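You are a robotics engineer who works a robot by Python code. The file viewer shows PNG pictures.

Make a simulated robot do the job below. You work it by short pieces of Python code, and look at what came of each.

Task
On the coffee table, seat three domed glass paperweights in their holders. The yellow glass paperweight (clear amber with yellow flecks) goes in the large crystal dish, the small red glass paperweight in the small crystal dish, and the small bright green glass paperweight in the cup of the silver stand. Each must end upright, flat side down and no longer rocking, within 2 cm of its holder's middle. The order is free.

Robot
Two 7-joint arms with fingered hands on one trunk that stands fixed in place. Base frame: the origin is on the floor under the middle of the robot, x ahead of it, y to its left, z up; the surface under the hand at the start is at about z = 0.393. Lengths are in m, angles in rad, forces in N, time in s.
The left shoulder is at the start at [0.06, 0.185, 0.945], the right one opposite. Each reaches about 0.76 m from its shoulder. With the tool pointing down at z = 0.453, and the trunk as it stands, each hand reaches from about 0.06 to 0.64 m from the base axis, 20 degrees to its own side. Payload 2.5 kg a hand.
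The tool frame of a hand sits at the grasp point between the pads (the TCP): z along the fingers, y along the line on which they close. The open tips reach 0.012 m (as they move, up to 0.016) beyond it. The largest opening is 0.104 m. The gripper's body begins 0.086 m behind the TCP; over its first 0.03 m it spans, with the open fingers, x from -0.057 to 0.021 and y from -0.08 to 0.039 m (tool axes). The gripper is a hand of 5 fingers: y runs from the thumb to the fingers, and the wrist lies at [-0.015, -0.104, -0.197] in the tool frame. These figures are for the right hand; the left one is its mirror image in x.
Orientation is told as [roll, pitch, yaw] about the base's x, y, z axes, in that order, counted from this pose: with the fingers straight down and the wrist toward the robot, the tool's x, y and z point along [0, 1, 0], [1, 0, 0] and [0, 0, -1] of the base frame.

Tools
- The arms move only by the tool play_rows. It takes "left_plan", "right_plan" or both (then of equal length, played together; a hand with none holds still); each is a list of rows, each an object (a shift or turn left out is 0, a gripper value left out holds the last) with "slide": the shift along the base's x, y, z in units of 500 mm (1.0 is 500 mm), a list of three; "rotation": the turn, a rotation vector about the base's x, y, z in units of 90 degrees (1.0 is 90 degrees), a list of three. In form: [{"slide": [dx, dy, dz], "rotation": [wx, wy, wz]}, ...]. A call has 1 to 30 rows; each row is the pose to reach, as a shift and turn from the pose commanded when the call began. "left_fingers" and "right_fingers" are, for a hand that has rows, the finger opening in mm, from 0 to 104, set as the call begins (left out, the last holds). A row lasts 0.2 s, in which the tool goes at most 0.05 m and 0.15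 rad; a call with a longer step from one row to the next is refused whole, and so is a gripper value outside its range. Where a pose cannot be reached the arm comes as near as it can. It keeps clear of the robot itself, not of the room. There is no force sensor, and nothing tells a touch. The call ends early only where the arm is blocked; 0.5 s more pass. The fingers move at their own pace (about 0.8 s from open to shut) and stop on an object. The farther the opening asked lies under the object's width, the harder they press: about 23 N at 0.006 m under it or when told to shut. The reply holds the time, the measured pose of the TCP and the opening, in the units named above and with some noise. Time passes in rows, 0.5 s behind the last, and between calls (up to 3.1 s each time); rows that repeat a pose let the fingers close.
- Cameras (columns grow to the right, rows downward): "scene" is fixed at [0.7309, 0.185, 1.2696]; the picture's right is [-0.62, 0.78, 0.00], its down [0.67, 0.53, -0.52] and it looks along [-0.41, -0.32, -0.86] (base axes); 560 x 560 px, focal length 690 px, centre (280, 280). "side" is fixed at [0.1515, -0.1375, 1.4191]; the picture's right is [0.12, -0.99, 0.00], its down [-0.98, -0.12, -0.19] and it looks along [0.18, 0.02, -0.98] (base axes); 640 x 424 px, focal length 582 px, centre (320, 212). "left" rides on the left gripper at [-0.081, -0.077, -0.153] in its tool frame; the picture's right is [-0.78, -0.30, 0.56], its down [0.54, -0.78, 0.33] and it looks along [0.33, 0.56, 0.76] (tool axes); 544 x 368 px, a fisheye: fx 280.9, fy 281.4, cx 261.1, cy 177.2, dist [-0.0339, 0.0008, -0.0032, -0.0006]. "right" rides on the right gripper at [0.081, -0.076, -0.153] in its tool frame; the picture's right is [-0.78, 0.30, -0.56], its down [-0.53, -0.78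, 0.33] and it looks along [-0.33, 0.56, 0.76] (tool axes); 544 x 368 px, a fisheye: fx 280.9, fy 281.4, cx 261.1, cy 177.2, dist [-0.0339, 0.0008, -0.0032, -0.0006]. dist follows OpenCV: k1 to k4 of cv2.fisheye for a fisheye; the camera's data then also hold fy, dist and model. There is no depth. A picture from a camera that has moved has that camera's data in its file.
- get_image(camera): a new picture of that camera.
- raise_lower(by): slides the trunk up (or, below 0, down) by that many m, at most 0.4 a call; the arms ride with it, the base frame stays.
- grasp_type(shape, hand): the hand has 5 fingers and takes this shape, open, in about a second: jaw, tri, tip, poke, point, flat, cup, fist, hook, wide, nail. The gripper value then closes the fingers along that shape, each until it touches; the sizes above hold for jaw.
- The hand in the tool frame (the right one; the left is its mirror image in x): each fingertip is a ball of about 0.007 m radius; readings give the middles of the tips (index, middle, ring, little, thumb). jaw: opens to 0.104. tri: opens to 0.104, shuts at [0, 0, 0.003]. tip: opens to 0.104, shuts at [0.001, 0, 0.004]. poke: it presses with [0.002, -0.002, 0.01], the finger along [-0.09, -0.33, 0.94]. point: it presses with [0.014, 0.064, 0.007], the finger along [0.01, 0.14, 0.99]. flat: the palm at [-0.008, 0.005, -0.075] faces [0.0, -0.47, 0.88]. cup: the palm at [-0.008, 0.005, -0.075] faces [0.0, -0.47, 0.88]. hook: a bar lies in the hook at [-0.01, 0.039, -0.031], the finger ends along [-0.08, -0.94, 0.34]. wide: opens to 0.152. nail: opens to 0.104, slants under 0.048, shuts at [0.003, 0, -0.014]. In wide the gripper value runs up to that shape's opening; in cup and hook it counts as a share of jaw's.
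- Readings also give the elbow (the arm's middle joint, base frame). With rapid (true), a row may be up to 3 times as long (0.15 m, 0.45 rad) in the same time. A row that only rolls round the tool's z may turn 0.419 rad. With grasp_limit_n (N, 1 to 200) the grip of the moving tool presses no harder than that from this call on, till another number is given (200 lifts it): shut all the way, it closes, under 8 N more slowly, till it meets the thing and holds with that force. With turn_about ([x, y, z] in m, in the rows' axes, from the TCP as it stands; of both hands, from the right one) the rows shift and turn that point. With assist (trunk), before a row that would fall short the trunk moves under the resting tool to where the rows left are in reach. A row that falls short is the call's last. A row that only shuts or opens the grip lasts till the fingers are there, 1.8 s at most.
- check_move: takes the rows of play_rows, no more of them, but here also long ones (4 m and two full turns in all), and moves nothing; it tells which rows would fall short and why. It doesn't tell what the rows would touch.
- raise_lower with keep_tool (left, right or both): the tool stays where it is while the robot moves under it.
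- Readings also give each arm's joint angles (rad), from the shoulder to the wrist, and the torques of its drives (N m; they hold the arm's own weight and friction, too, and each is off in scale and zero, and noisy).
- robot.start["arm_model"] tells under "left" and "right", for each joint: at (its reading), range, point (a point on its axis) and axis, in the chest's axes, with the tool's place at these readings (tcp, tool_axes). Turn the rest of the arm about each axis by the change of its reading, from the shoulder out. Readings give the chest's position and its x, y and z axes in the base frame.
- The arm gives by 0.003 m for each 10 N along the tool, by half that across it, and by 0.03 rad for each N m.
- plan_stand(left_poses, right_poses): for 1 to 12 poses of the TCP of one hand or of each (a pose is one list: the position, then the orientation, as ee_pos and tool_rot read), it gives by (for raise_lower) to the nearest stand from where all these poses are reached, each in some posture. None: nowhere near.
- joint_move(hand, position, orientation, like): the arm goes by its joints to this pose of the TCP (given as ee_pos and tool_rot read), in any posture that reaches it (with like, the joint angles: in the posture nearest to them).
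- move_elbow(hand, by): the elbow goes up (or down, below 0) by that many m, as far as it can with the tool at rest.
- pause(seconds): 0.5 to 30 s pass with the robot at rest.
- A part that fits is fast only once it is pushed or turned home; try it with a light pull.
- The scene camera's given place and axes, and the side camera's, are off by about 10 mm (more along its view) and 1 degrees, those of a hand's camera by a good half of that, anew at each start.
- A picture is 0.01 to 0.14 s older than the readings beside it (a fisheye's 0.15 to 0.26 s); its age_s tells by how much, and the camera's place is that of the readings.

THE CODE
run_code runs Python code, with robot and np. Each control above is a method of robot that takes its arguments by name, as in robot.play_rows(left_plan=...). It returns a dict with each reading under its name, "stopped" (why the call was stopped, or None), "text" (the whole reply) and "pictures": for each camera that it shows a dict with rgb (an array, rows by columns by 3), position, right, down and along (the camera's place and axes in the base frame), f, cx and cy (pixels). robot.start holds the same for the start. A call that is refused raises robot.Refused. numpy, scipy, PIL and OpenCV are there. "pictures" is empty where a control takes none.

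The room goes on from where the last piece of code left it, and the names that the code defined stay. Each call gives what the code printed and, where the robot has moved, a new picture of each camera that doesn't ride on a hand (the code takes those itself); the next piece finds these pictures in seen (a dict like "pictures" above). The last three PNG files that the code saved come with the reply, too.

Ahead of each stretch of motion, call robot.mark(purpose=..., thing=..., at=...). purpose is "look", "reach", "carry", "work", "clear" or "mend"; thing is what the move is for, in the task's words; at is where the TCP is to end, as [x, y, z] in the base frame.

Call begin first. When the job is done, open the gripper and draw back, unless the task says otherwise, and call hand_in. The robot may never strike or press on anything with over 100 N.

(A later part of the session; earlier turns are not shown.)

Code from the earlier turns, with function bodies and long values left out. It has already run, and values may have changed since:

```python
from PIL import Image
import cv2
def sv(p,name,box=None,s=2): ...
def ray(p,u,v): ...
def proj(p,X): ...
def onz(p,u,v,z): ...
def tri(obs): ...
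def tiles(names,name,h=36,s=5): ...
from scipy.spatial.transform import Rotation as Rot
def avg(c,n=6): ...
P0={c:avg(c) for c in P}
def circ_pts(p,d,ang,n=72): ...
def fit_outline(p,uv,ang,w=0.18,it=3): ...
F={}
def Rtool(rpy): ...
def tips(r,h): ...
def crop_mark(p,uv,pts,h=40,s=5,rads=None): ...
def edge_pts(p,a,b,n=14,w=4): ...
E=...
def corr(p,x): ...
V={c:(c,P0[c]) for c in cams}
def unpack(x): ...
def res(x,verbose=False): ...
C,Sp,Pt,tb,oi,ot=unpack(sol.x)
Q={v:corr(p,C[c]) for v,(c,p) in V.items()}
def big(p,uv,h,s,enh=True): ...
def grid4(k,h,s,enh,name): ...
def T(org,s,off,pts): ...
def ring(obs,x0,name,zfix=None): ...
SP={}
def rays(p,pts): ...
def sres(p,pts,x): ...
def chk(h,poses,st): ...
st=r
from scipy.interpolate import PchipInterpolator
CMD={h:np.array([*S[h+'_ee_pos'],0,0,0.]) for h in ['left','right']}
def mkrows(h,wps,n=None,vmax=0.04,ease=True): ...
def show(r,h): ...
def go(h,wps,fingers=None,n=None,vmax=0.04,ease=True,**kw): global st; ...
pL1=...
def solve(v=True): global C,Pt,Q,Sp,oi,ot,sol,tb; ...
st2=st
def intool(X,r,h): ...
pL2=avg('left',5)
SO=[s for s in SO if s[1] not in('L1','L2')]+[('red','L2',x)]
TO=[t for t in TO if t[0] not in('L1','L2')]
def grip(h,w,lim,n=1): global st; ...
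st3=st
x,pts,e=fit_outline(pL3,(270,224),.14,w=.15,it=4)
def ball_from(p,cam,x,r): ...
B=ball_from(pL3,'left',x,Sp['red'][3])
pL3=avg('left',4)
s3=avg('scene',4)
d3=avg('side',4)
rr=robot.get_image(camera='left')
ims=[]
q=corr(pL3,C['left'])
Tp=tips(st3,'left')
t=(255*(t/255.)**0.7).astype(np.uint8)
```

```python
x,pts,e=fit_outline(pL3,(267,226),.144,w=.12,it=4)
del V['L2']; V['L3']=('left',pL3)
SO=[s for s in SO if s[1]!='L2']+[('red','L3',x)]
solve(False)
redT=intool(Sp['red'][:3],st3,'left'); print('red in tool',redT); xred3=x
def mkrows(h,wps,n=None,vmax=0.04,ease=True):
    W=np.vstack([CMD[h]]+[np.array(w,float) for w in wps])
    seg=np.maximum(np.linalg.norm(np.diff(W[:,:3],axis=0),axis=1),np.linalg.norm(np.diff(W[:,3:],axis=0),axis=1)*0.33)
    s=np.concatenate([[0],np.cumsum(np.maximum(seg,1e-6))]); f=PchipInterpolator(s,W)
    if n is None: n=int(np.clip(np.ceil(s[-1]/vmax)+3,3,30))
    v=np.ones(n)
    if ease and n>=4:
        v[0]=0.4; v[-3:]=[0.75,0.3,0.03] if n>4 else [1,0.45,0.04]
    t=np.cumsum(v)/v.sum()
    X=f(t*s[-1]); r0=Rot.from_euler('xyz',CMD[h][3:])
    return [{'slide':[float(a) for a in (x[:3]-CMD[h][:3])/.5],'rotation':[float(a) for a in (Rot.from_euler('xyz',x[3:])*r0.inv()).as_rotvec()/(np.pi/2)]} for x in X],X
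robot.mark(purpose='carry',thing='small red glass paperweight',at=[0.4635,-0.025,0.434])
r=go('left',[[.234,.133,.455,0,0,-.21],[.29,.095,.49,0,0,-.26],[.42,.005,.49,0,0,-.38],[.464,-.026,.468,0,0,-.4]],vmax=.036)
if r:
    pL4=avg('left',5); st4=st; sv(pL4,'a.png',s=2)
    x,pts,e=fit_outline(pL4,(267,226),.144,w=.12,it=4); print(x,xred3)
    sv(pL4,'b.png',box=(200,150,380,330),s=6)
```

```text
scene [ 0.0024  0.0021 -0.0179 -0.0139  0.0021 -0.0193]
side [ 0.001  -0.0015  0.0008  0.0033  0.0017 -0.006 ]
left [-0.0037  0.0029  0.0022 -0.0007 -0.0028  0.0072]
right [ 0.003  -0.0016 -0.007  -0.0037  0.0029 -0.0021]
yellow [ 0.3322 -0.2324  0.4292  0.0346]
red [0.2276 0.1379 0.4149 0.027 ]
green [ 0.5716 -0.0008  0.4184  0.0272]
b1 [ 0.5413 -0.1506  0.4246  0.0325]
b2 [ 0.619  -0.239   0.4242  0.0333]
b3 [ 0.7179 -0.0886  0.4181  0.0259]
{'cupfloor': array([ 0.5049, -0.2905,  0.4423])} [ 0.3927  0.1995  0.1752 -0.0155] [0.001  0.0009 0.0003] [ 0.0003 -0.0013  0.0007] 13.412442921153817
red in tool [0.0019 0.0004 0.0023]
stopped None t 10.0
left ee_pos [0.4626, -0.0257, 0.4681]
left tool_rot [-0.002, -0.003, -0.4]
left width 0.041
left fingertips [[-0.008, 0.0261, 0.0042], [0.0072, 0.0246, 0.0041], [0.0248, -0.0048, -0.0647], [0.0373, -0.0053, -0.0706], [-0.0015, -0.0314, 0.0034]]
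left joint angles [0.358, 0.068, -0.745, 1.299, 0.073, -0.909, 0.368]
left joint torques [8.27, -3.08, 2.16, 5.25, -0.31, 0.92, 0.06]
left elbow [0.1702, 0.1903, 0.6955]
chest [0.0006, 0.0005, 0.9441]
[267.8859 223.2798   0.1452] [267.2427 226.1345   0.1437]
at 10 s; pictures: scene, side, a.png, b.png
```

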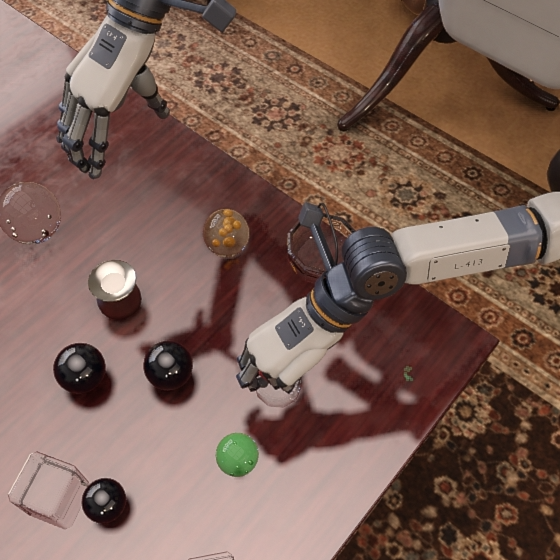

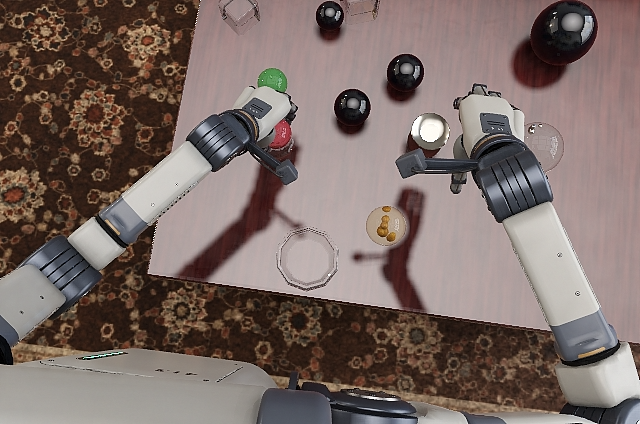

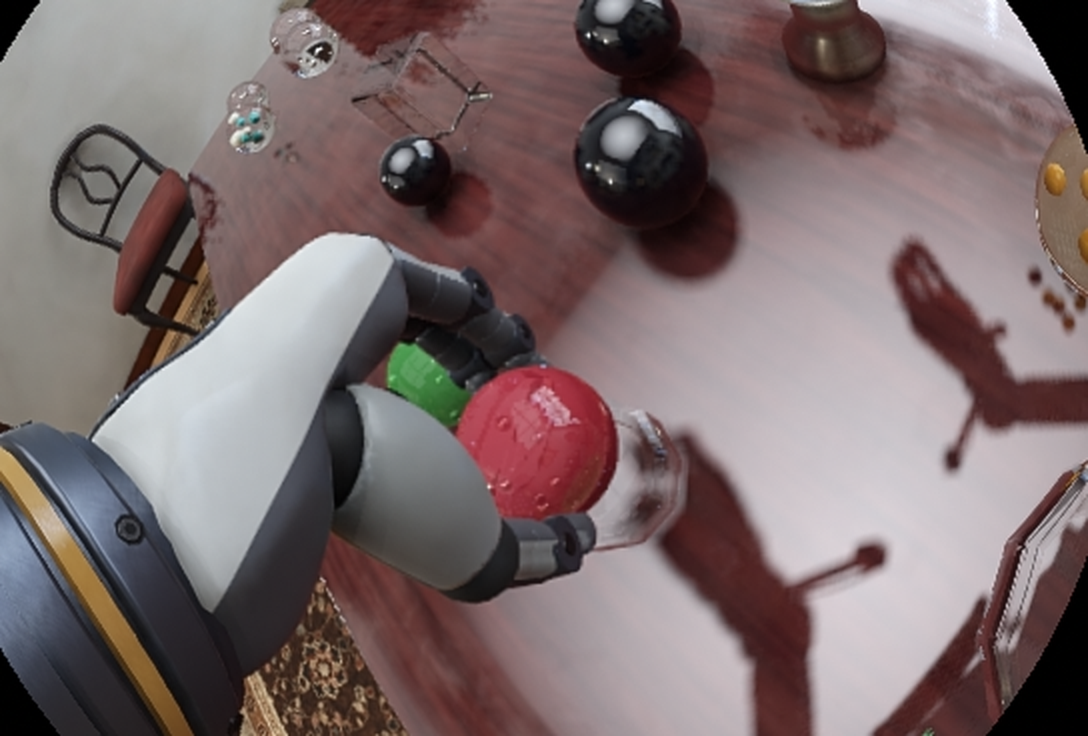

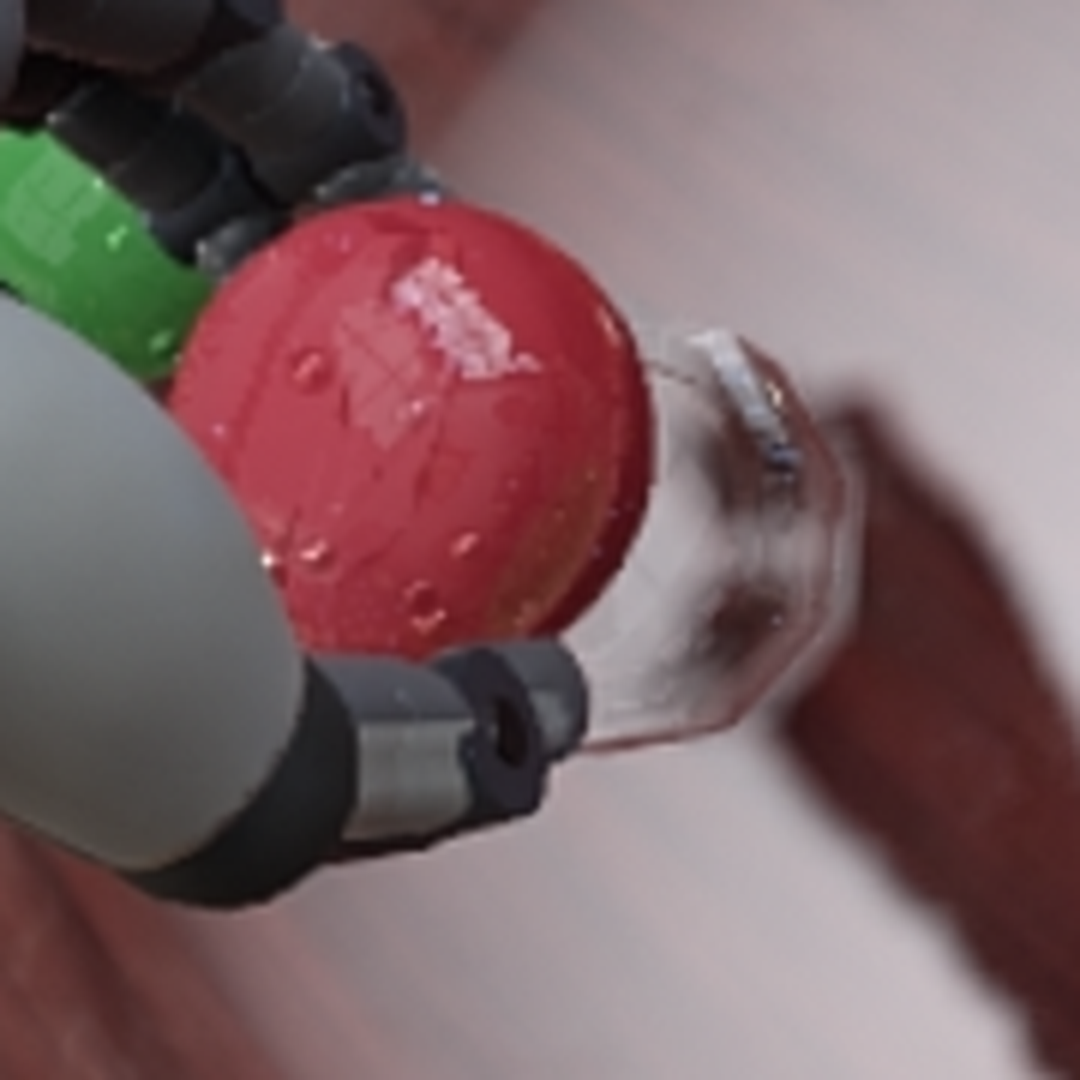

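```python
xred4=x; ptsred4=pts
V['L4']=('left',pL4); q=corr(pL4,C['left'])
for k in ['b1','b2','b3']:
    uv=proj(q,Sp[k][:3])[0]; ang=np.arcsin(Sp[k][3]/np.linalg.norm(Sp[k][:3]-q['position']))
    x,pts,e=fit_outline(pL4,uv,ang,w=.15,it=4); print(k,uv,ang,x,e)
    if k!='b2': SO.append((k,'L4',x))
solve(False)
B=ball_from(pL4,'left',xred4,Sp['red'][3]); print('ball',B,intool(B,st4,'left'), 'at grasp',intool(ball_from(pL3,'left',xred3,Sp['red'][3]),st3,'left'))
Q['L1']=corr(pL1,C['left'])
sbo=[('scene',T((248,353),10,(0,0),[(92,432),(200,530),(348,547),(480,478)])),
('side',T((247,112),10,(600,0),[(738,385),(815,470),(928,490),(1030,440),(1080,330)])),
('left',T((371,170),10,(0,600),[(140,1012),(220,1088),(350,1097),(447,1035),(492,912)])),
('right',T((8,101),10,(600,600),[(735,1005),(830,1112),(945,1107),(1035,1045),(1082,910)]))]
sb=ring(sbo,[.465,-.03,.395,.03],'small base')
sio=[('scene',T((248,353),10,(0,0),[(250,122),(365,125),(455,195),(480,290),(160,180),(122,270),(230,445),(340,452)])),
('side',T((247,112),10,(600,0),[(875,165),(960,175),(1020,240),(800,200),(765,280)])),
('left',T((371,170),10,(0,600),[(280,742),(365,755),(425,815),(195,790),(160,880),(168,965)])),
('right',T((8,101),10,(600,600),[(960,750),(870,752),(790,820),(760,900),(1015,815)]))]
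si=ring(sio,[.465,-.03,.41,.025],'small inner rim')
def rp(c,z,r,n=40): t=np.linspace(0,2*np.pi,n,endpoint=False); return np.stack([c[0]+r*np.cos(t),c[1]+r*np.sin(t),z+0*t],1)
def over(p,uv,h,s,rings,enh=0):
    t,u,v=big(p,uv,h,s,enh)
    for (pts,col) in rings:
        for w in proj(p,pts): cv2.circle(t,(int((w[0]-u+.5)*s),int((w[1]-v+.5)*s)),2,col,-1)
    return t
rg=[(rp(si,si[2],.0305),(0,255,255)),(rp(si,si[2],si[3]),(0,255,0)),(rp(sb,sb[2],sb[3]),(255,255,0)),(rp(sb,.393,.024),(0,0,255))]
Image.fromarray(np.hstack([over(Q['L4'],(305,240),50,7,rg,1.5),over(Q['L1'],(300,30),35,10,rg,2)])).save('a.png')
d4=corr(avg('side',4),C['side']); s4=corr(avg('scene',4),C['scene'])
def sil(p,B,r): 
    d=B-p['position'];n=np.linalg.norm(d); return p['position']+circ_pts(p,d/n,np.arcsin(r/n),30)
Image.fromarray(np.hstack([over(d4,(277,138),35,10,[(sil(d4,B,.027),(0,255,255))]),over(s4,(275,375),35,10,[(sil(s4,B,.027),(0,255,255))])])).save('b.png')
```

```text
b1 [321.2096  81.0392] 0.11677352419844275 [320.444   81.5202   0.1164] 0.6078041071997591
b2 [314.8976  13.3977] 0.09083261220398654 [313.7565  13.5448   0.0908] 0.1420600638467972
b3 [207.6789  85.5305] 0.06319544778839845 [206.9659  85.6465   0.0605] 0.2629439016288684
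scene [ 0.0025  0.0021 -0.0171 -0.0144  0.0015 -0.0194]
side [ 0.0013 -0.0009  0.002   0.0048  0.0015 -0.0069]
left [-0.0033  0.0022  0.0023 -0.0008 -0.0044  0.0071]
right [ 0.0029 -0.0018 -0.0066 -0.002   0.0033 -0.0017]
yellow [ 0.3331 -0.2322  0.4295  0.0346]
red [0.2283 0.1375 0.4146 0.027 ]
green [ 0.5722 -0.0007  0.419   0.0271]
b1 [ 0.542  -0.1503  0.425   0.0324]
b2 [ 0.6196 -0.2386  0.4248  0.0332]
b3 [ 0.7183 -0.0883  0.4191  0.0256]
{'cupfloor': array([ 0.5056, -0.2901,  0.4427])} [ 0.3933  0.2005  0.1746 -0.0145] [0.0012 0.0014 0.0003] [ 0.0005 -0.0007  0.0009] 15.783416033707978
ball [ 0.4637 -0.0271  0.4686] [-0.0008  0.0016 -0.0005] at grasp [0.0016 0.0011 0.0025]
small base [ 0.4633 -0.0236  0.4057  0.0323] rms 0.31
small inner rim [ 0.4635 -0.0237  0.4204  0.0241] rms 0.4
at 10 s; pictures: a.png, b.png
```

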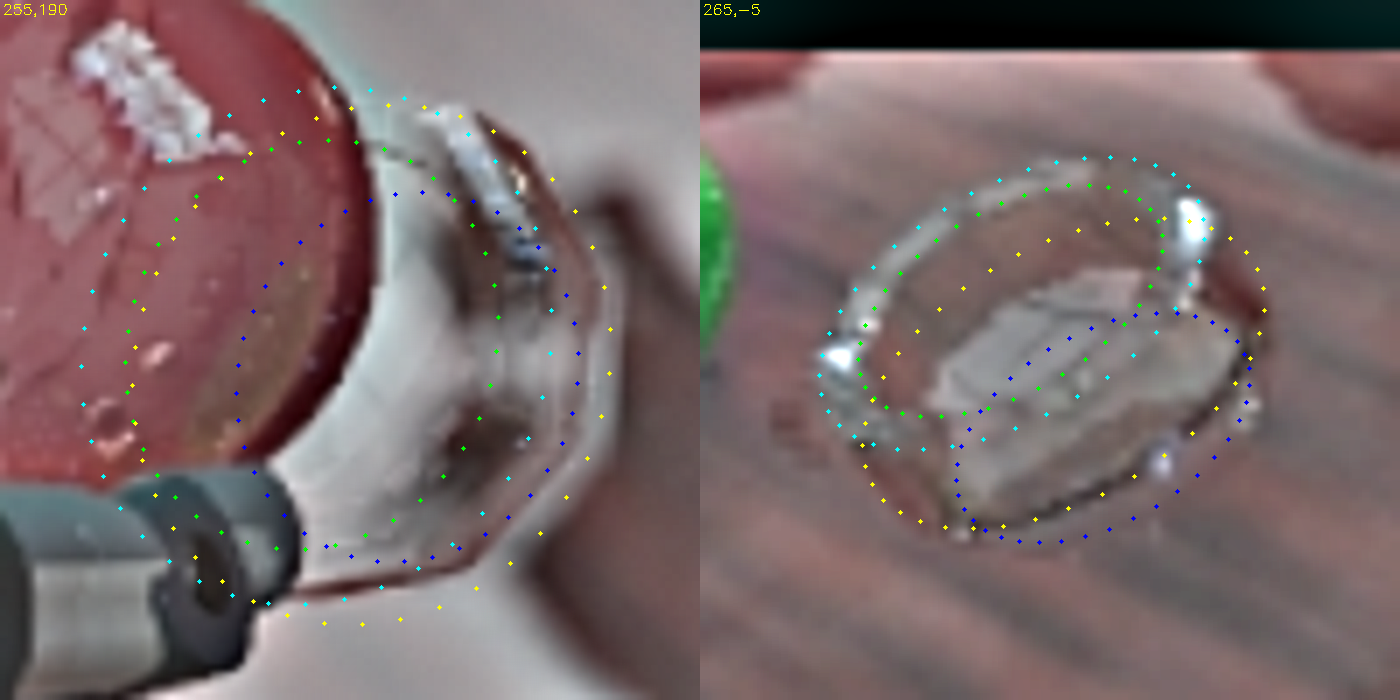

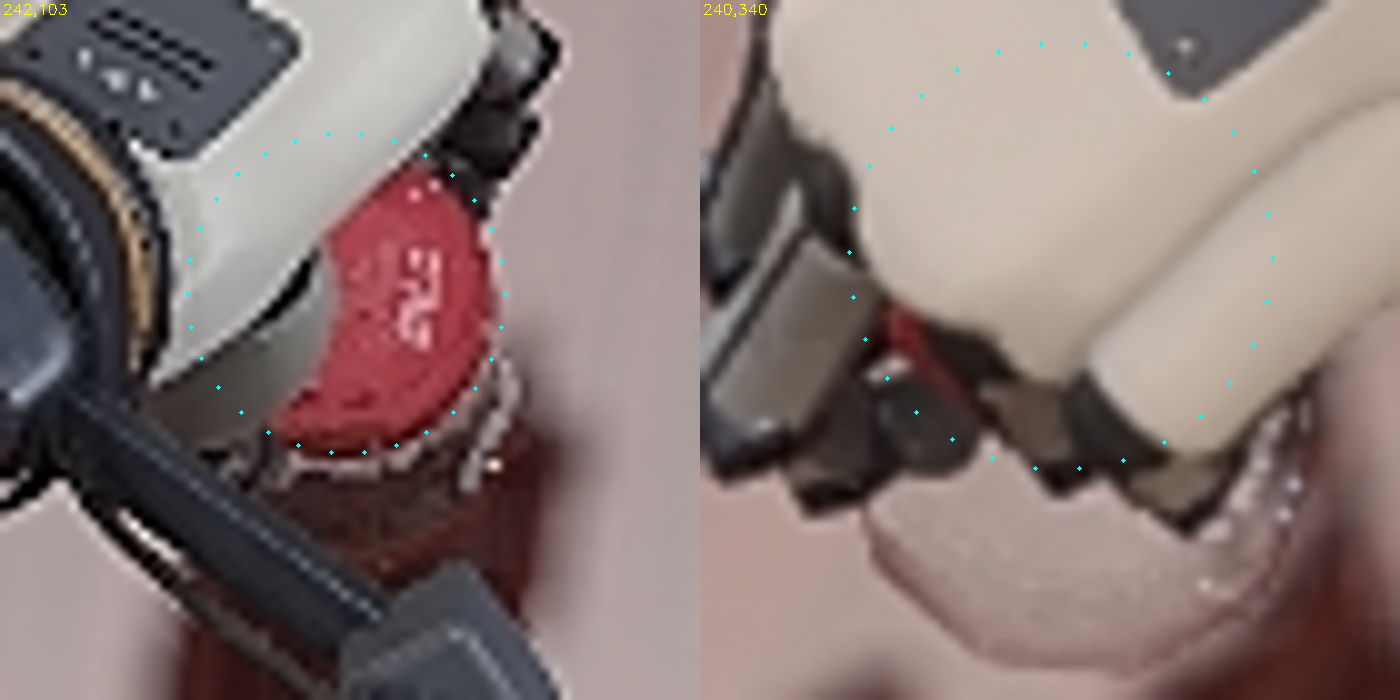

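```python
sfo=[('scene',T((248,353),10,(0,0),[(265,168),(365,175),(190,220),(420,235),(145,290)])),
('side',T((247,112),10,(600,0),[(885,198),(960,205),(810,230),(780,310)])),
('left',T((371,170),10,(0,600),[(290,782),(360,790),(220,828),(180,900)])),
('right',T((8,101),10,(600,600),[(880,800),(950,800),(815,860),(795,920)])),
('L1',T((265,-5),10,(700,0),[(930,390),(965,320),(1030,283),(1095,270),(1140,272)]))]
sf=ring(sfo,[.465,-.03,.40,.02],'small floor')
sb2=ring(sbo+[('L4',T((255,190),7,(0,0),[(603,275),(585,455),(470,567),(305,597),(520,148)]))],[.465,-.03,.395,.03],'small base')
for z in [.400,.404,.408,.412]: 
    print(z,[np.round([np.linalg.norm(onz(Q[c],*q,z)[:2]-[.4637,-.0237]) for q in pts],4) for c,pts in sfo])
```

```text
small floor [ 0.4639 -0.0233  0.4066  0.0218] rms 1.07
small base [ 0.4635 -0.0239  0.4051  0.0321] rms 0.74
0.4 [array([0.0258, 0.0262, 0.023 , 0.0229, 0.0221]), array([0.0244, 0.0248, 0.0251, 0.0229]), array([0.0239, 0.0233, 0.0229, 0.0234]), array([0.0278, 0.0265, 0.0252, 0.0225]), array([0.028 , 0.0336, 0.032 , 0.0285, 0.026 ])]
0.404 [array([0.0242, 0.0246, 0.0218, 0.0218, 0.0215]), array([0.023 , 0.0236, 0.0239, 0.0224]), array([0.0226, 0.0223, 0.0216, 0.0226]), array([0.0253, 0.0243, 0.023 , 0.0212]), array([0.0234, 0.0275, 0.0258, 0.0231, 0.022 ])]
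0.408 [array([0.0225, 0.023 , 0.0205, 0.0207, 0.0211]), array([0.0216, 0.0225, 0.0227, 0.022 ]), array([0.0213, 0.0214, 0.0203, 0.0218]), array([0.0228, 0.0222, 0.021 , 0.02  ]), array([0.0197, 0.0214, 0.0196, 0.0182, 0.0191])]
0.412 [array([0.0208, 0.0214, 0.0194, 0.0196, 0.0208]), array([0.0202, 0.0215, 0.0216, 0.0216]), array([0.0199, 0.0205, 0.0191, 0.0211]), array([0.0203, 0.0202, 0.0191, 0.0191]), array([0.0174, 0.0156, 0.0135, 0.0144, 0.0178])]
at 10 s; pictures: none, as the robot has not moved
```

```python
r=go('left',[[.4645,-.0243,.455,0,0,-.4],[.4648,-.0240,.4328,0,0,-.4]],n=5)
pL5=avg('left',5); st5=st
x,pts,e=fit_outline(pL5,(267,224),.145,w=.12,it=4); print(x,xred4)
B=ball_from(pL5,'left',x,Sp['red'][3]); print('ball',B,intool(B,st,'left'))
q5=corr(pL5,C['left'])
Image.fromarray(over(q5,(275,228),70,7,rg[:3],0)).save('a.png')
d5=corr(avg('side',4),C['side']); s5=corr(avg('scene',4),C['scene']); r5=corr(avg('right',4),C['right'])
Image.fromarray(np.hstack([over(d5,(277,138),30,9,[(sil(d5,B,.027),(0,255,255))]),over(s5,(275,378),30,9,rg[2:3]),over(r5,(38,128),30,9,[(sil(r5,B,.027),(0,255,255))])])).save('b.png')
```

```text
stopped None t 11.2
left ee_pos [0.4639, -0.0246, 0.4345]
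left tool_rot [-0.005, -0.006, -0.397]
left width 0.0408
left fingertips [[-0.008, 0.0261, 0.0042], [0.0072, 0.0246, 0.0041], [0.0248, -0.0048, -0.0647], [0.0373, -0.0053, -0.0706], [-0.0015, -0.0314, 0.0034]]
left joint angles [0.363, 0.038, -0.749, 1.136, 0.056, -0.768, 0.37]
left joint torques [6.57, -3.5, 1.17, 3.92, 0.08, 0.6, 0.03]
left elbow [0.1694, 0.1832, 0.6962]
chest [0.0004, 0.0005, 0.9441]
[267.0211 223.1336   0.1436] [267.8859 223.2798   0.1452]
ball [ 0.4662 -0.0255  0.4331] [0.0001 0.0024 0.0014]
at 11 s; pictures: scene, side, a.png, b.png
```

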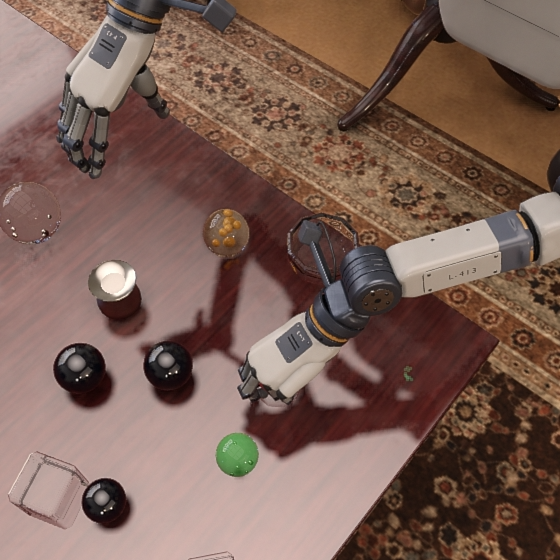

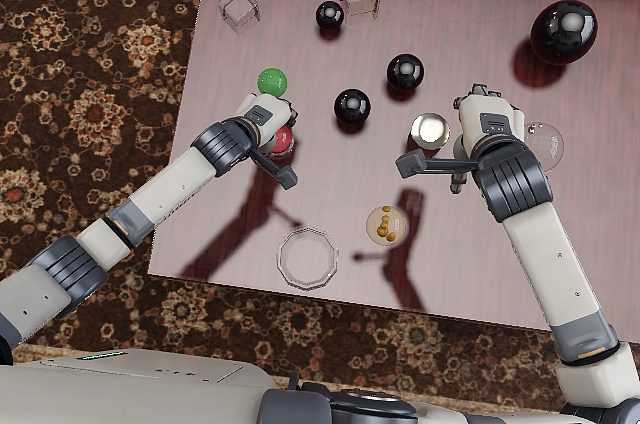

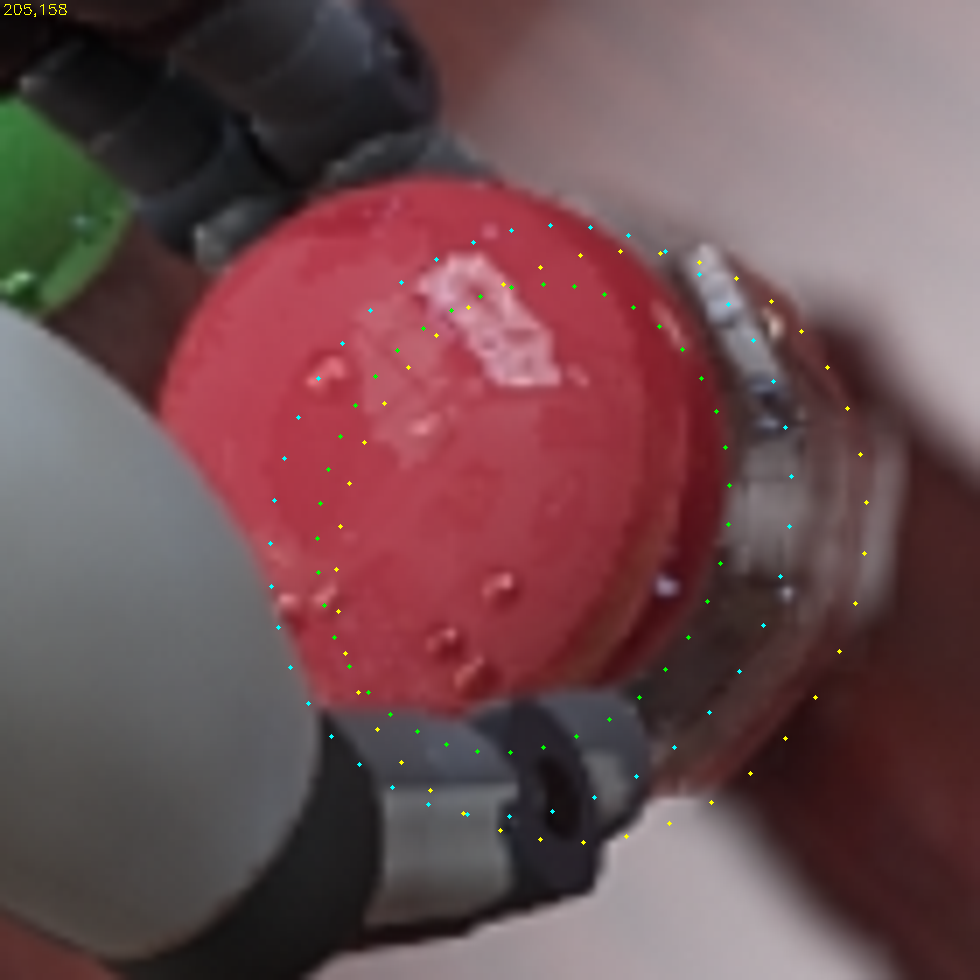

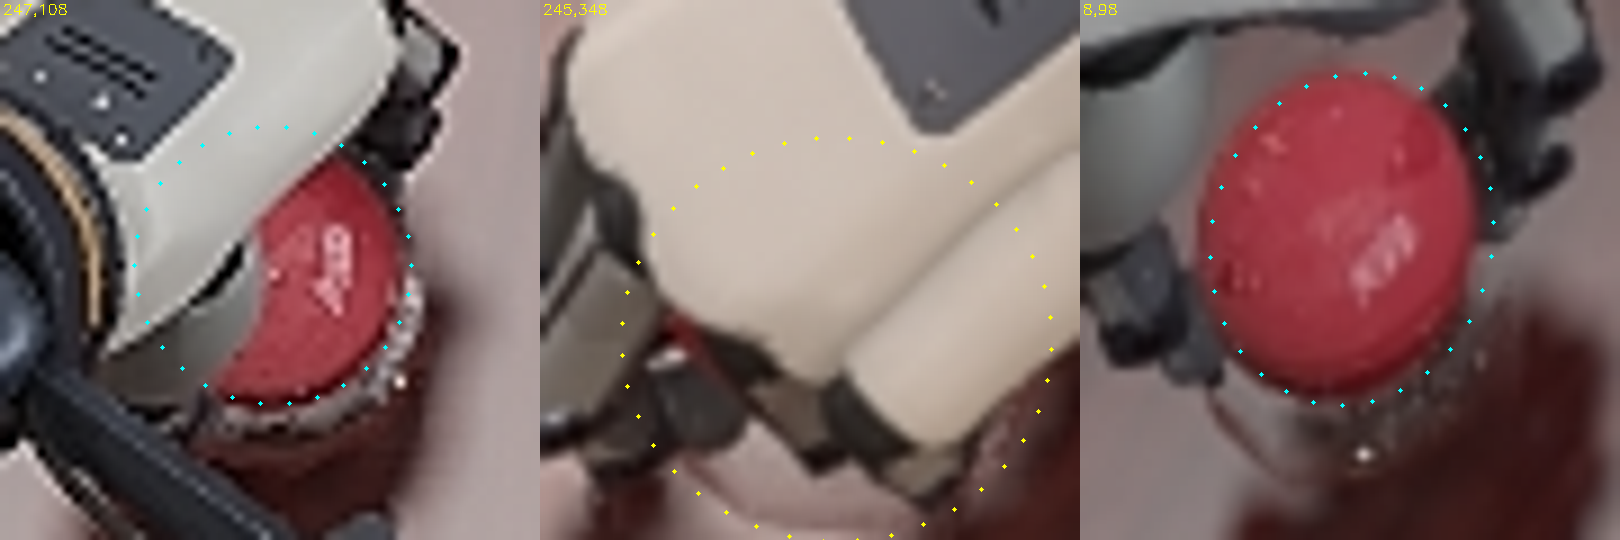

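```python
print('chair foot',onz(Q['left'],220,340,0.0),onz(Q['L1'],180,330,0.0),'seat corner',tri([(Q['left'],(146,357)),(Q['L1'],(122,343))]))
robot.mark(purpose='clear',thing='small red glass paperweight',at=[0.38,0.2,0.63])
grip('left',72,14)
pL6=avg('left',5); st6=st
x,pts,e=fit_outline(pL6,(267,224),.143,w=.14,it=4); print(x)
B=ball_from(pL6,'left',x,Sp['red'][3]); print('ball',B,intool(B,st,'left'))
q6=corr(pL6,C['left'])
Image.fromarray(over(q6,(275,228),70,7,[],0)).save('a.png')
d5=corr(avg('side',4),C['side']); s5=corr(avg('scene',4),C['scene']); r5=corr(avg('right',4),C['right'])
Image.fromarray(np.hstack([over(d5,(277,138),30,9,[(sil(d5,B,.027),(0,255,255))]),over(s5,(275,378),30,9,rg[2:3]),over(r5,(38,128),30,9,[(sil(r5,B,.027),(0,255,255))])])).save('b.png')
```

```text
chair foot [ 0.4172  0.8    -0.    ] [0.4217 0.8019 0.    ] seat corner (array([0.4025, 0.9258, 0.2288]), [array([11.7, -3.8]), array([-12.8,   4.9])])
stopped None t 12.7
left ee_pos [0.4637, -0.023, 0.433]
left tool_rot [0.001, 0.004, -0.398]
left width 0.0712
left fingertips [[-0.009, 0.0431, 0.0039], [0.0089, 0.0436, 0.0036], [0.0254, -0.0072, -0.0578], [0.0366, -0.0083, -0.0636], [0.0001, -0.0445, 0.0031]]
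left joint angles [0.365, 0.033, -0.75, 1.129, 0.052, -0.773, 0.37]
left joint torques [8.19, -2.1, 1.68, 4.13, -0.15, 0.67, -0.02]
left elbow [0.1701, 0.1777, 0.6985]
chest [0.0005, 0.0005, 0.9441]
[263.8945 222.9586   0.1451]
ball [ 0.4652 -0.0246  0.4348] [-0.0009  0.002  -0.0018]
at 13 s; pictures: scene, side, a.png, b.png
```

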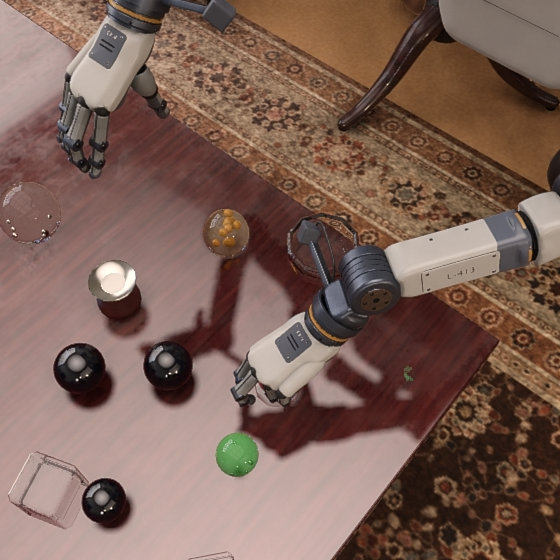

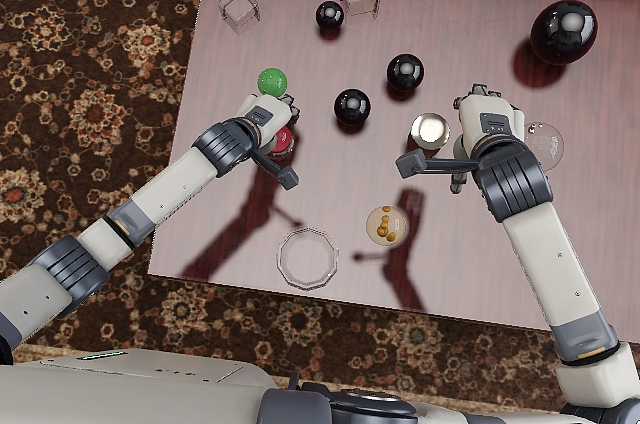

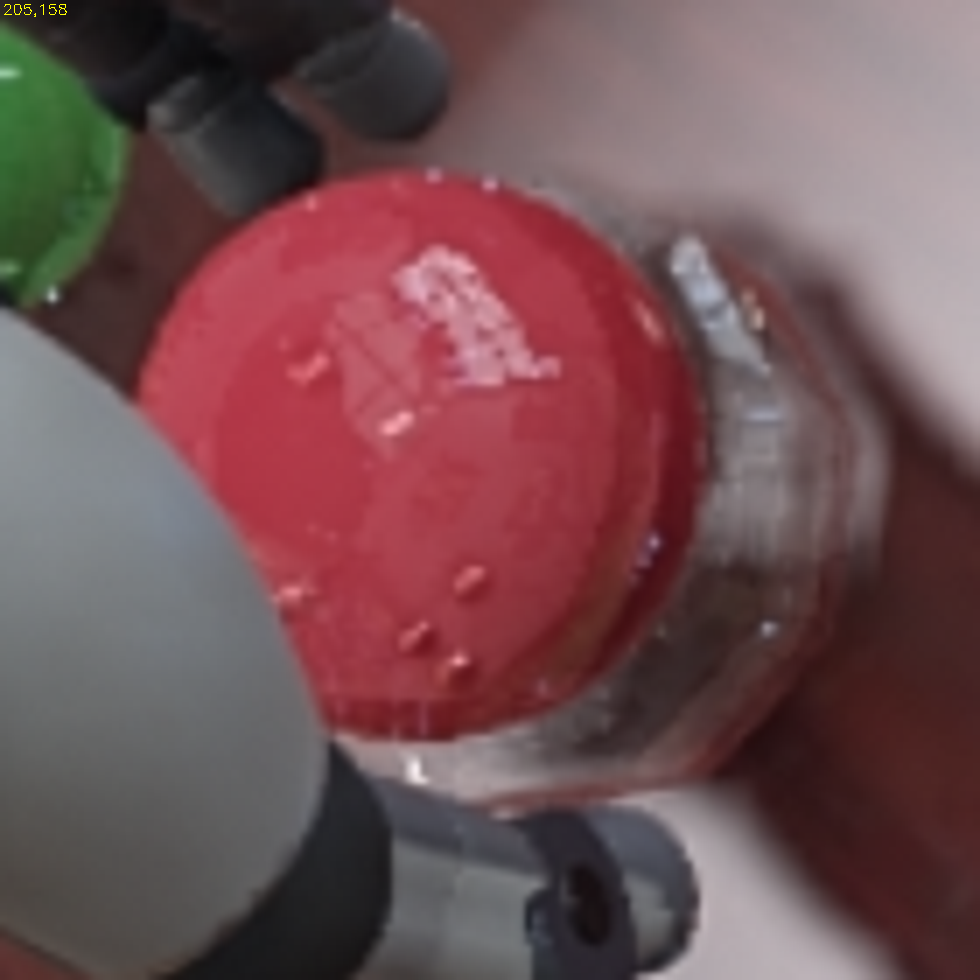

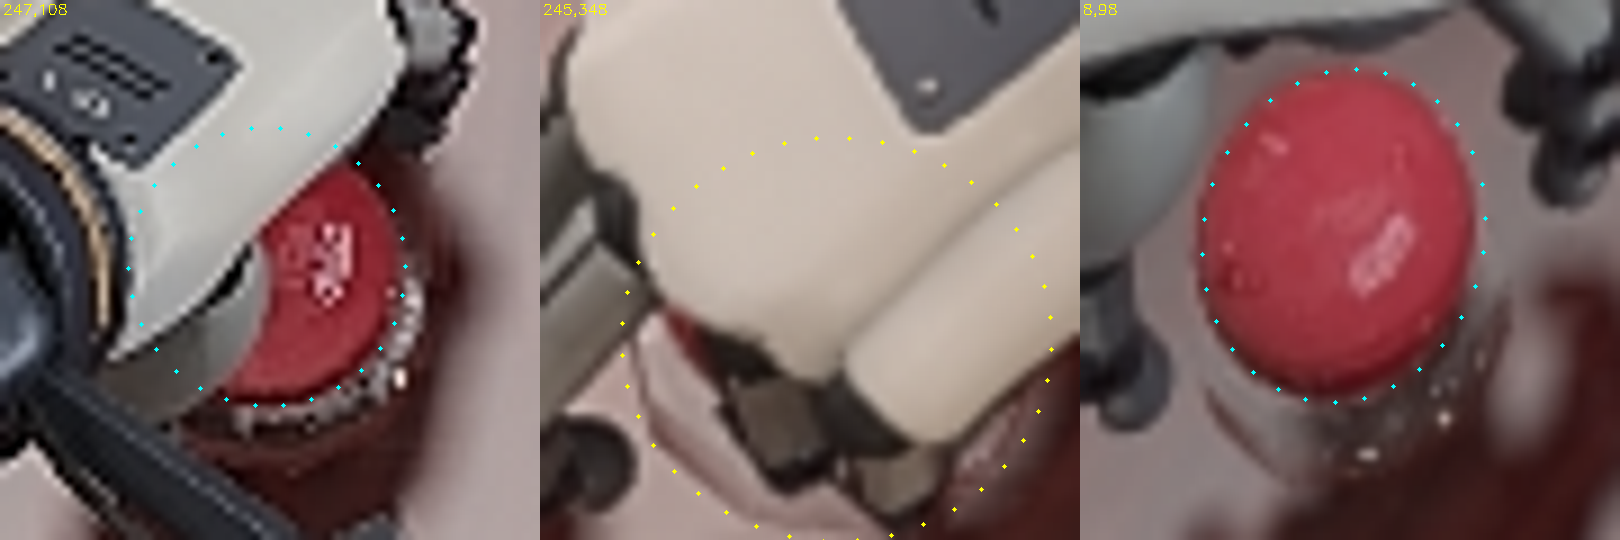

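```python
r=go('left',[[.4635,-.023,.485,0,0,-.4],[.44,.04,.565,0,0,-.3],[.38,.2,.61,0,0,0]],vmax=.042)
if r:
    robot.mark(purpose='reach',thing='yellow glass paperweight',at=[0.333,-0.232,0.437])
    st=robot.grasp_type(shape='tri',hand='right'); show(st,'right')
    s7=avg('scene',4); d7=avg('side',4); r7=avg('right',4)
    obs=[]
    for p,c in [(s7,'scene'),(d7,'side'),(r7,'right')]:
        q=corr(p,C[c]); x,pts,e=fit_outline(p,proj(q,B)[0],np.arcsin(.027/np.linalg.norm(B-q['position'])),w=.15); obs.append((q,x[:2])); print(c,x,e)
    print(tri(obs))
    Image.fromarray(np.hstack([over(corr(d7,C['side']),(277,138),30,9,[]),over(corr(s7,C['scene']),(275,378),30,9,[]),over(corr(r7,C['right']),(38,128),30,9,[])])).save('b.png')
```

```text
stopped None t 15.2
left ee_pos [0.3795, 0.1994, 0.6127]
left tool_rot [-0.004, -0.004, -0.003]
left width 0.0713
left fingertips [[-0.009, 0.0431, 0.0039], [0.0089, 0.0429, 0.004], [0.0252, -0.0067, -0.0558], [0.036, -0.0092, -0.0608], [0.0001, -0.0445, 0.0031]]
left joint angles [-0.059, 0.707, -0.25, 2.29, 0.332, -1.381, 0.616]
left joint torques [5.05, 2.88, 3.18, 2.96, -0.42, 0.52, -0.06]
left elbow [0.0656, 0.3553, 0.7347]
chest [0.001, 0.0004, 0.9447]
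stopped None t 16.1
right ee_pos [0.414, -0.2989, 0.6571]
right tool_rot [0.002, 0.0, 0.0]
right width 0.1019
right fingertips [[0.0094, 0.0582, 0.0038], [-0.008, 0.0582, 0.0037], [-0.0254, -0.0063, -0.052], [-0.0369, -0.0088, -0.0559], [-0.0002, -0.0591, 0.002]]
right joint angles [-0.019, 1.159, -0.105, 2.114, 0.805, -1.129, 0.6]
right joint torques [5.44, 5.89, 4.47, 2.46, -0.38, 0.59, -0.08]
right elbow [0.0775, -0.4309, 0.8334]
chest [0.001, 0.0004, 0.9447]
scene [277.2629 375.6804   0.0289] 0.15842026730603753
side [275.7371 137.621    0.0258] 0.15449262477835224
right [ 35.6476 123.5274   0.0597] 0.16903011821247624
(array([ 0.4635, -0.0242,  0.4376]), [array([ 0., -0.]), array([ 0., -0.]), array([0., 0.])])
at 16 s; pictures: scene, side, b.png
```

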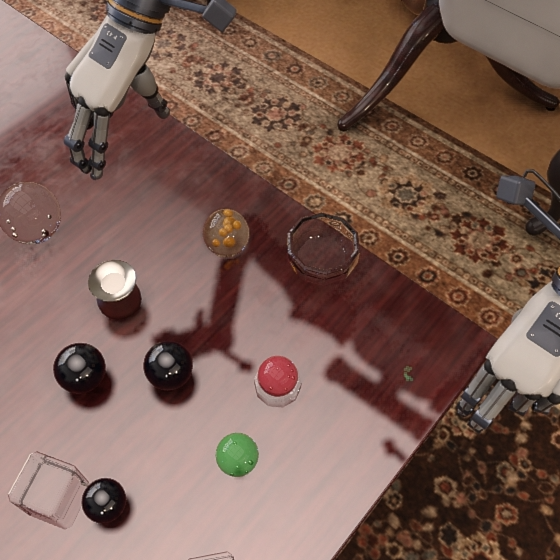

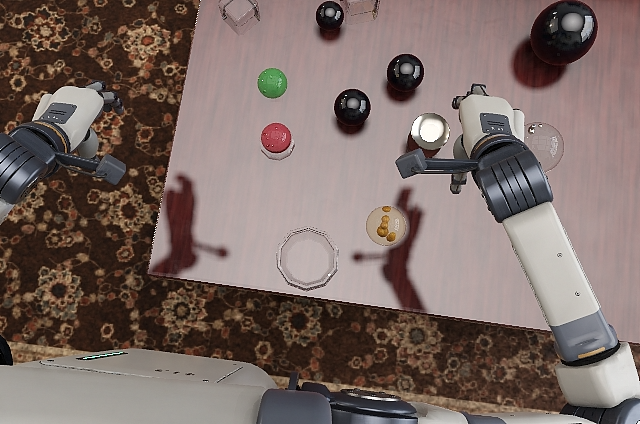

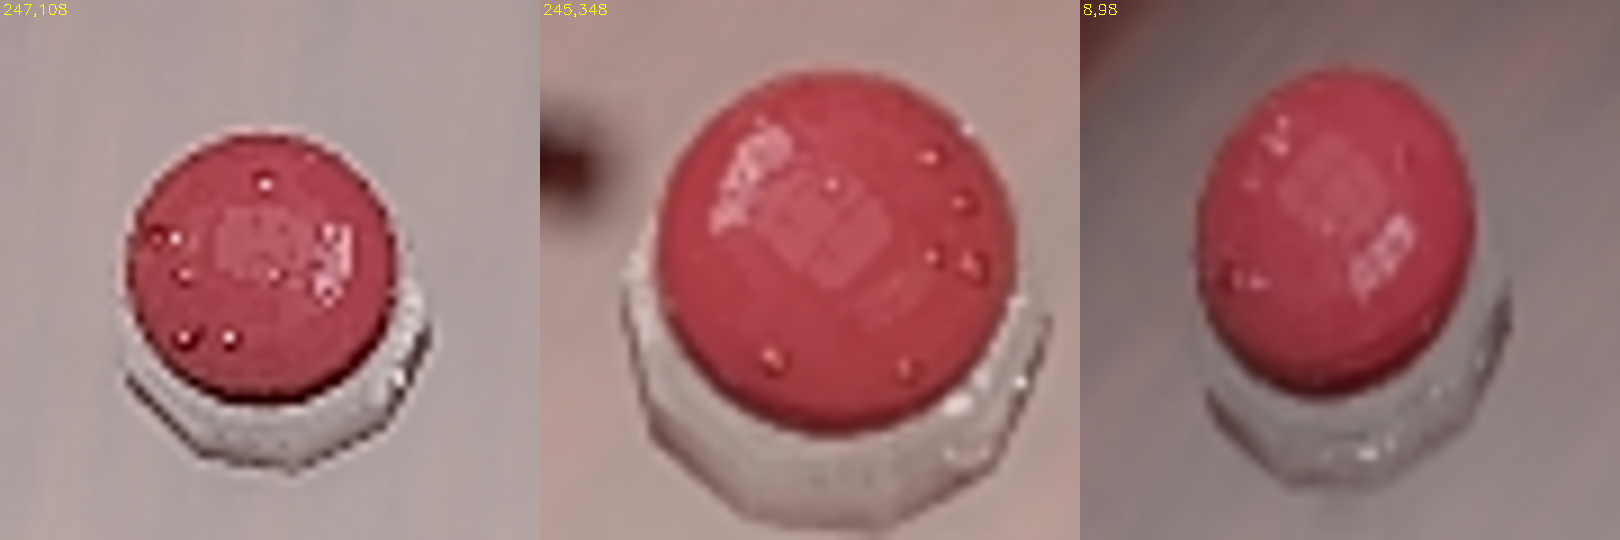

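```python
Q['L1']=corr(pL1,C['left'])
lo=[('scene',T((273,196),6,(0,0),[(290,102),(420,128),(505,215),(168,130),(88,220)])),
('L1',T((400,0),9,(0,0),[(135,105),(82,265),(440,625),(760,635),(948,500),(928,255),(785,88),(195,497)])),
('left',T((452,229),6,(0,600),[(430,705),(492,818),(487,955),(402,1080),(285,1125)])),
('side',T((257,208),6,(600,0),[(908,108),(1025,148),(1092,248),(790,142),(718,235)]))]
lrim=ring(lo,[.26,-.11,.43,.055],'large rim outer')
li=[('scene',T((273,196),6,(0,0),[(292,128),(405,148),(478,225),(485,320),(183,155),(115,235),(112,325)])),
('L1',T((400,0),9,(0,0),[(165,135),(125,260),(215,455),(445,572),(735,580),(895,465),(888,270),(765,112)])),
('left',T((452,229),6,(0,600),[(412,728),(463,825),(458,945),(385,1055),(330,705)])),
('side',T((257,208),6,(600,0),[(908,140),(1003,172),(1060,255),(812,165),(750,240)]))]
lin=ring(li,[.26,-.11,.43,.05],'large rim inner')
lf=[('scene',T((273,196),6,(0,0),[(150,340),(200,275),(290,250),(385,275),(432,345)])),
('side',T((257,208),6,(600,0),[(905,190),(985,215),(1032,285),(1030,360),(985,425),(900,450),(820,420),(775,355),(780,280),(828,215)])),
('left',T((452,229),6,(0,600),[(290,757),(358,780),(392,850),(385,950),(215,790)])),
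('L1',T((400,0),9,(0,0),[(385,322),(590,312),(720,390),(805,520)]))]
lfl=ring(lf,[.26,-.11,.40,.04],'large floor')
for nm,obs,z,c in [('in',li,lin[2],lin),('out',lo,lrim[2],lrim)]:
    for cam,pts in obs:
        W=np.array([onz(Q[cam],*q,z)[:2]-c[:2] for q in pts]); print(nm,cam,np.degrees(np.arctan2(W[:,1],W[:,0])).round(0),np.linalg.norm(W,axis=1))
rgl=[(rp(lrim,lrim[2],lrim[3]),(0,255,255)),(rp(lin,lin[2],lin[3]),(0,255,0)),(rp(lfl,lfl[2],lfl[3]),(255,255,0))]
Image.fromarray(np.vstack([np.hstack([over(Q['L1'],(458,45),60,5,rgl),over(Q['side'],(307,258),50,6,rgl,2)]),np.hstack([over(Q['scene'],(323,246),50,6,rgl,1.5),over(Q['left'],(502,279),50,6,rgl,1.5)])])).save('a.png')
```

```text
large rim outer [ 0.2594 -0.107   0.4385  0.0549] rms 1.22
large rim inner [ 0.2594 -0.1064  0.4386  0.0473] rms 0.96
large floor [ 0.2599 -0.1056  0.3982  0.0383] rms 0.76
in scene [-140. -175.  150.  115. -103.  -67.  -35.] [0.0457 0.0483 0.0474 0.046  0.0467 0.0471 0.0481]
in L1 [   6.   35.   76.  111.  150. -175. -136. -103.] [0.0474 0.0468 0.048  0.0474 0.0479 0.0484 0.0481 0.0501]
in left [ -64. -101. -138. -177.  -32.] [0.0478 0.0461 0.0469 0.0458 0.0476]
in side [  6. -29. -65.  41.  74.] [0.0469 0.0468 0.0459 0.0477 0.0473]
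out scene [-140. -175.  150. -105.  -69.] [0.0534 0.0556 0.0552 0.0544 0.0543]
out L1 [   3.   37.  112.  149. -176. -134. -101.   79.] [0.0537 0.0523 0.0549 0.0551 0.0553 0.0545 0.0562 0.0543]
out left [ -66. -104. -139. -176.  147.] [0.0546 0.0548 0.0572 0.0551 0.0526]
out side [  7. -30. -66.  43.  77.] [0.0561 0.0558 0.0546 0.057  0.0568]
at 16 s; pictures: a.png
```

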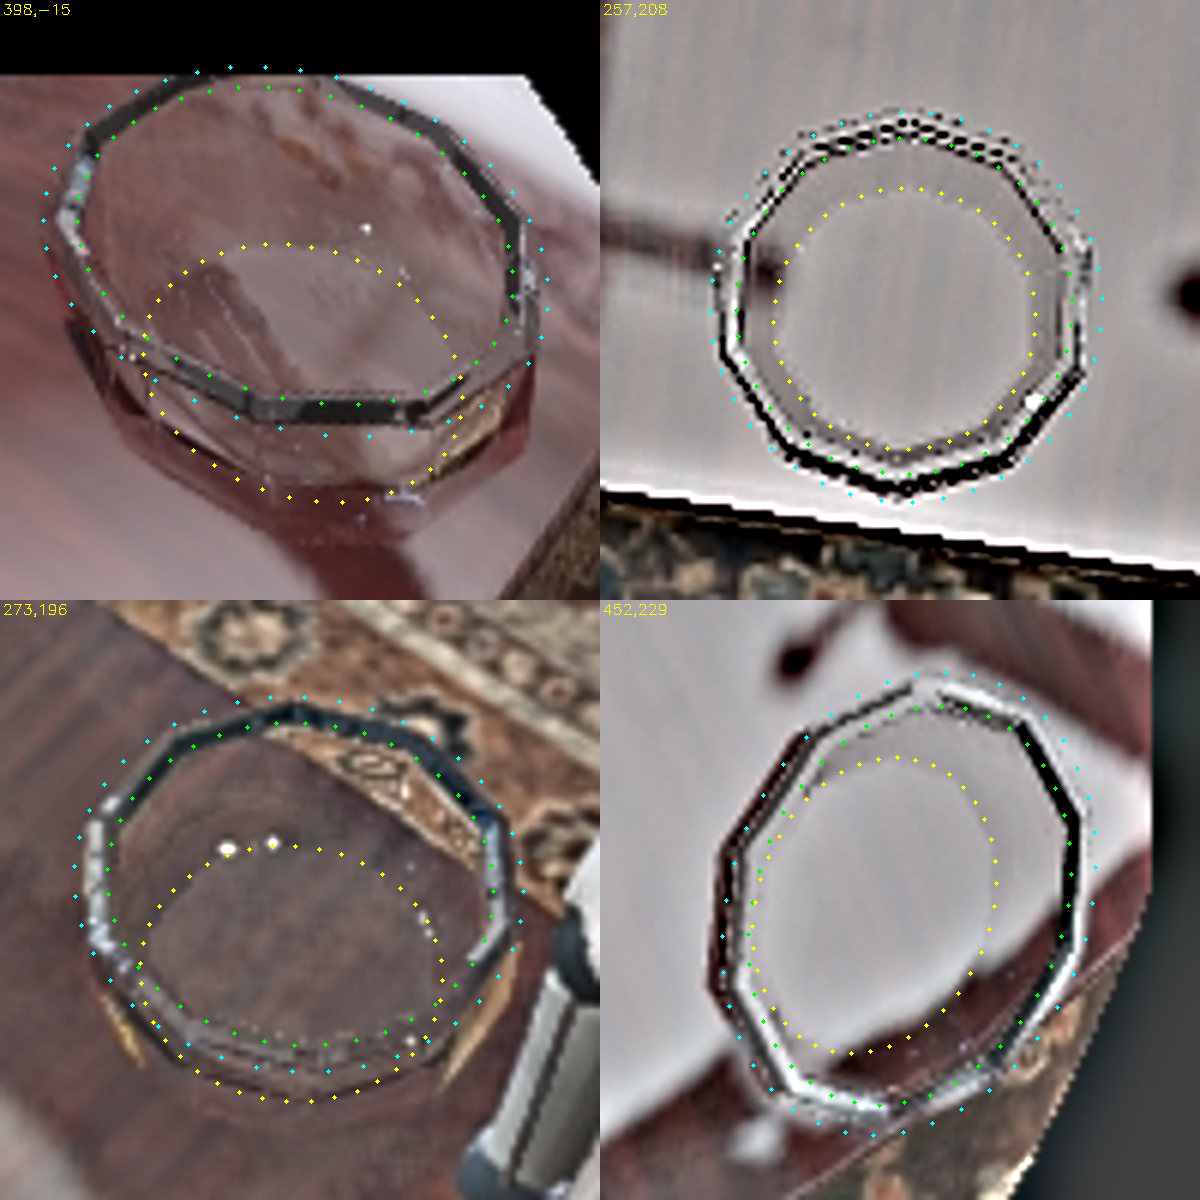

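```python
robot.mark(purpose='reach',thing='yellow glass paperweight',at=[0.333,-0.232,0.442])
r=go('right',[[.35,-.245,.555,0,0,.24],[.333,-.232,.495,0,0,.3]],fingers=88,vmax=.036)
if r:
    pR1=avg('right',5); stR1=st; sv(pR1,'a.png',s=2)
    q=corr(pR1,C['right']); uv=proj(q,Sp['yellow'][:3])[0]; ang=np.arcsin(Sp['yellow'][3]/np.linalg.norm(Sp['yellow'][:3]-q['position']))
    x,pts,e=fit_outline(pR1,uv,ang,w=.12,it=4); print(uv,ang,x,e); xy1=x; py1=pts
    t=crop_mark(pR1,uv,pts,h=60,s=8); Image.fromarray(t).save('b.png')
```

```text
stopped None t 18.2
right ee_pos [0.3327, -0.2331, 0.495]
right tool_rot [-0.001, 0.004, 0.302]
right width 0.0893
right fingertips [[0.0084, 0.0507, 0.0039], [-0.0081, 0.0513, 0.0039], [-0.0262, -0.0067, -0.0558], [-0.0371, -0.0075, -0.0628], [0.0001, -0.0524, 0.0026]]
right joint angles [-0.333, 0.922, -0.337, 1.988, 0.435, -0.675, 0.394]
right joint torques [3.71, 4.05, 2.96, 3.8, -0.23, 0.58, -0.05]
right elbow [0.0246, -0.3972, 0.7777]
chest [0.001, 0.0004, 0.9447]
[215.9432 241.0979] 0.13653981165724513 [212.5069 243.0685   0.1348] 0.4884460771676334
at 18 s; pictures: scene, side, a.png, b.png
```

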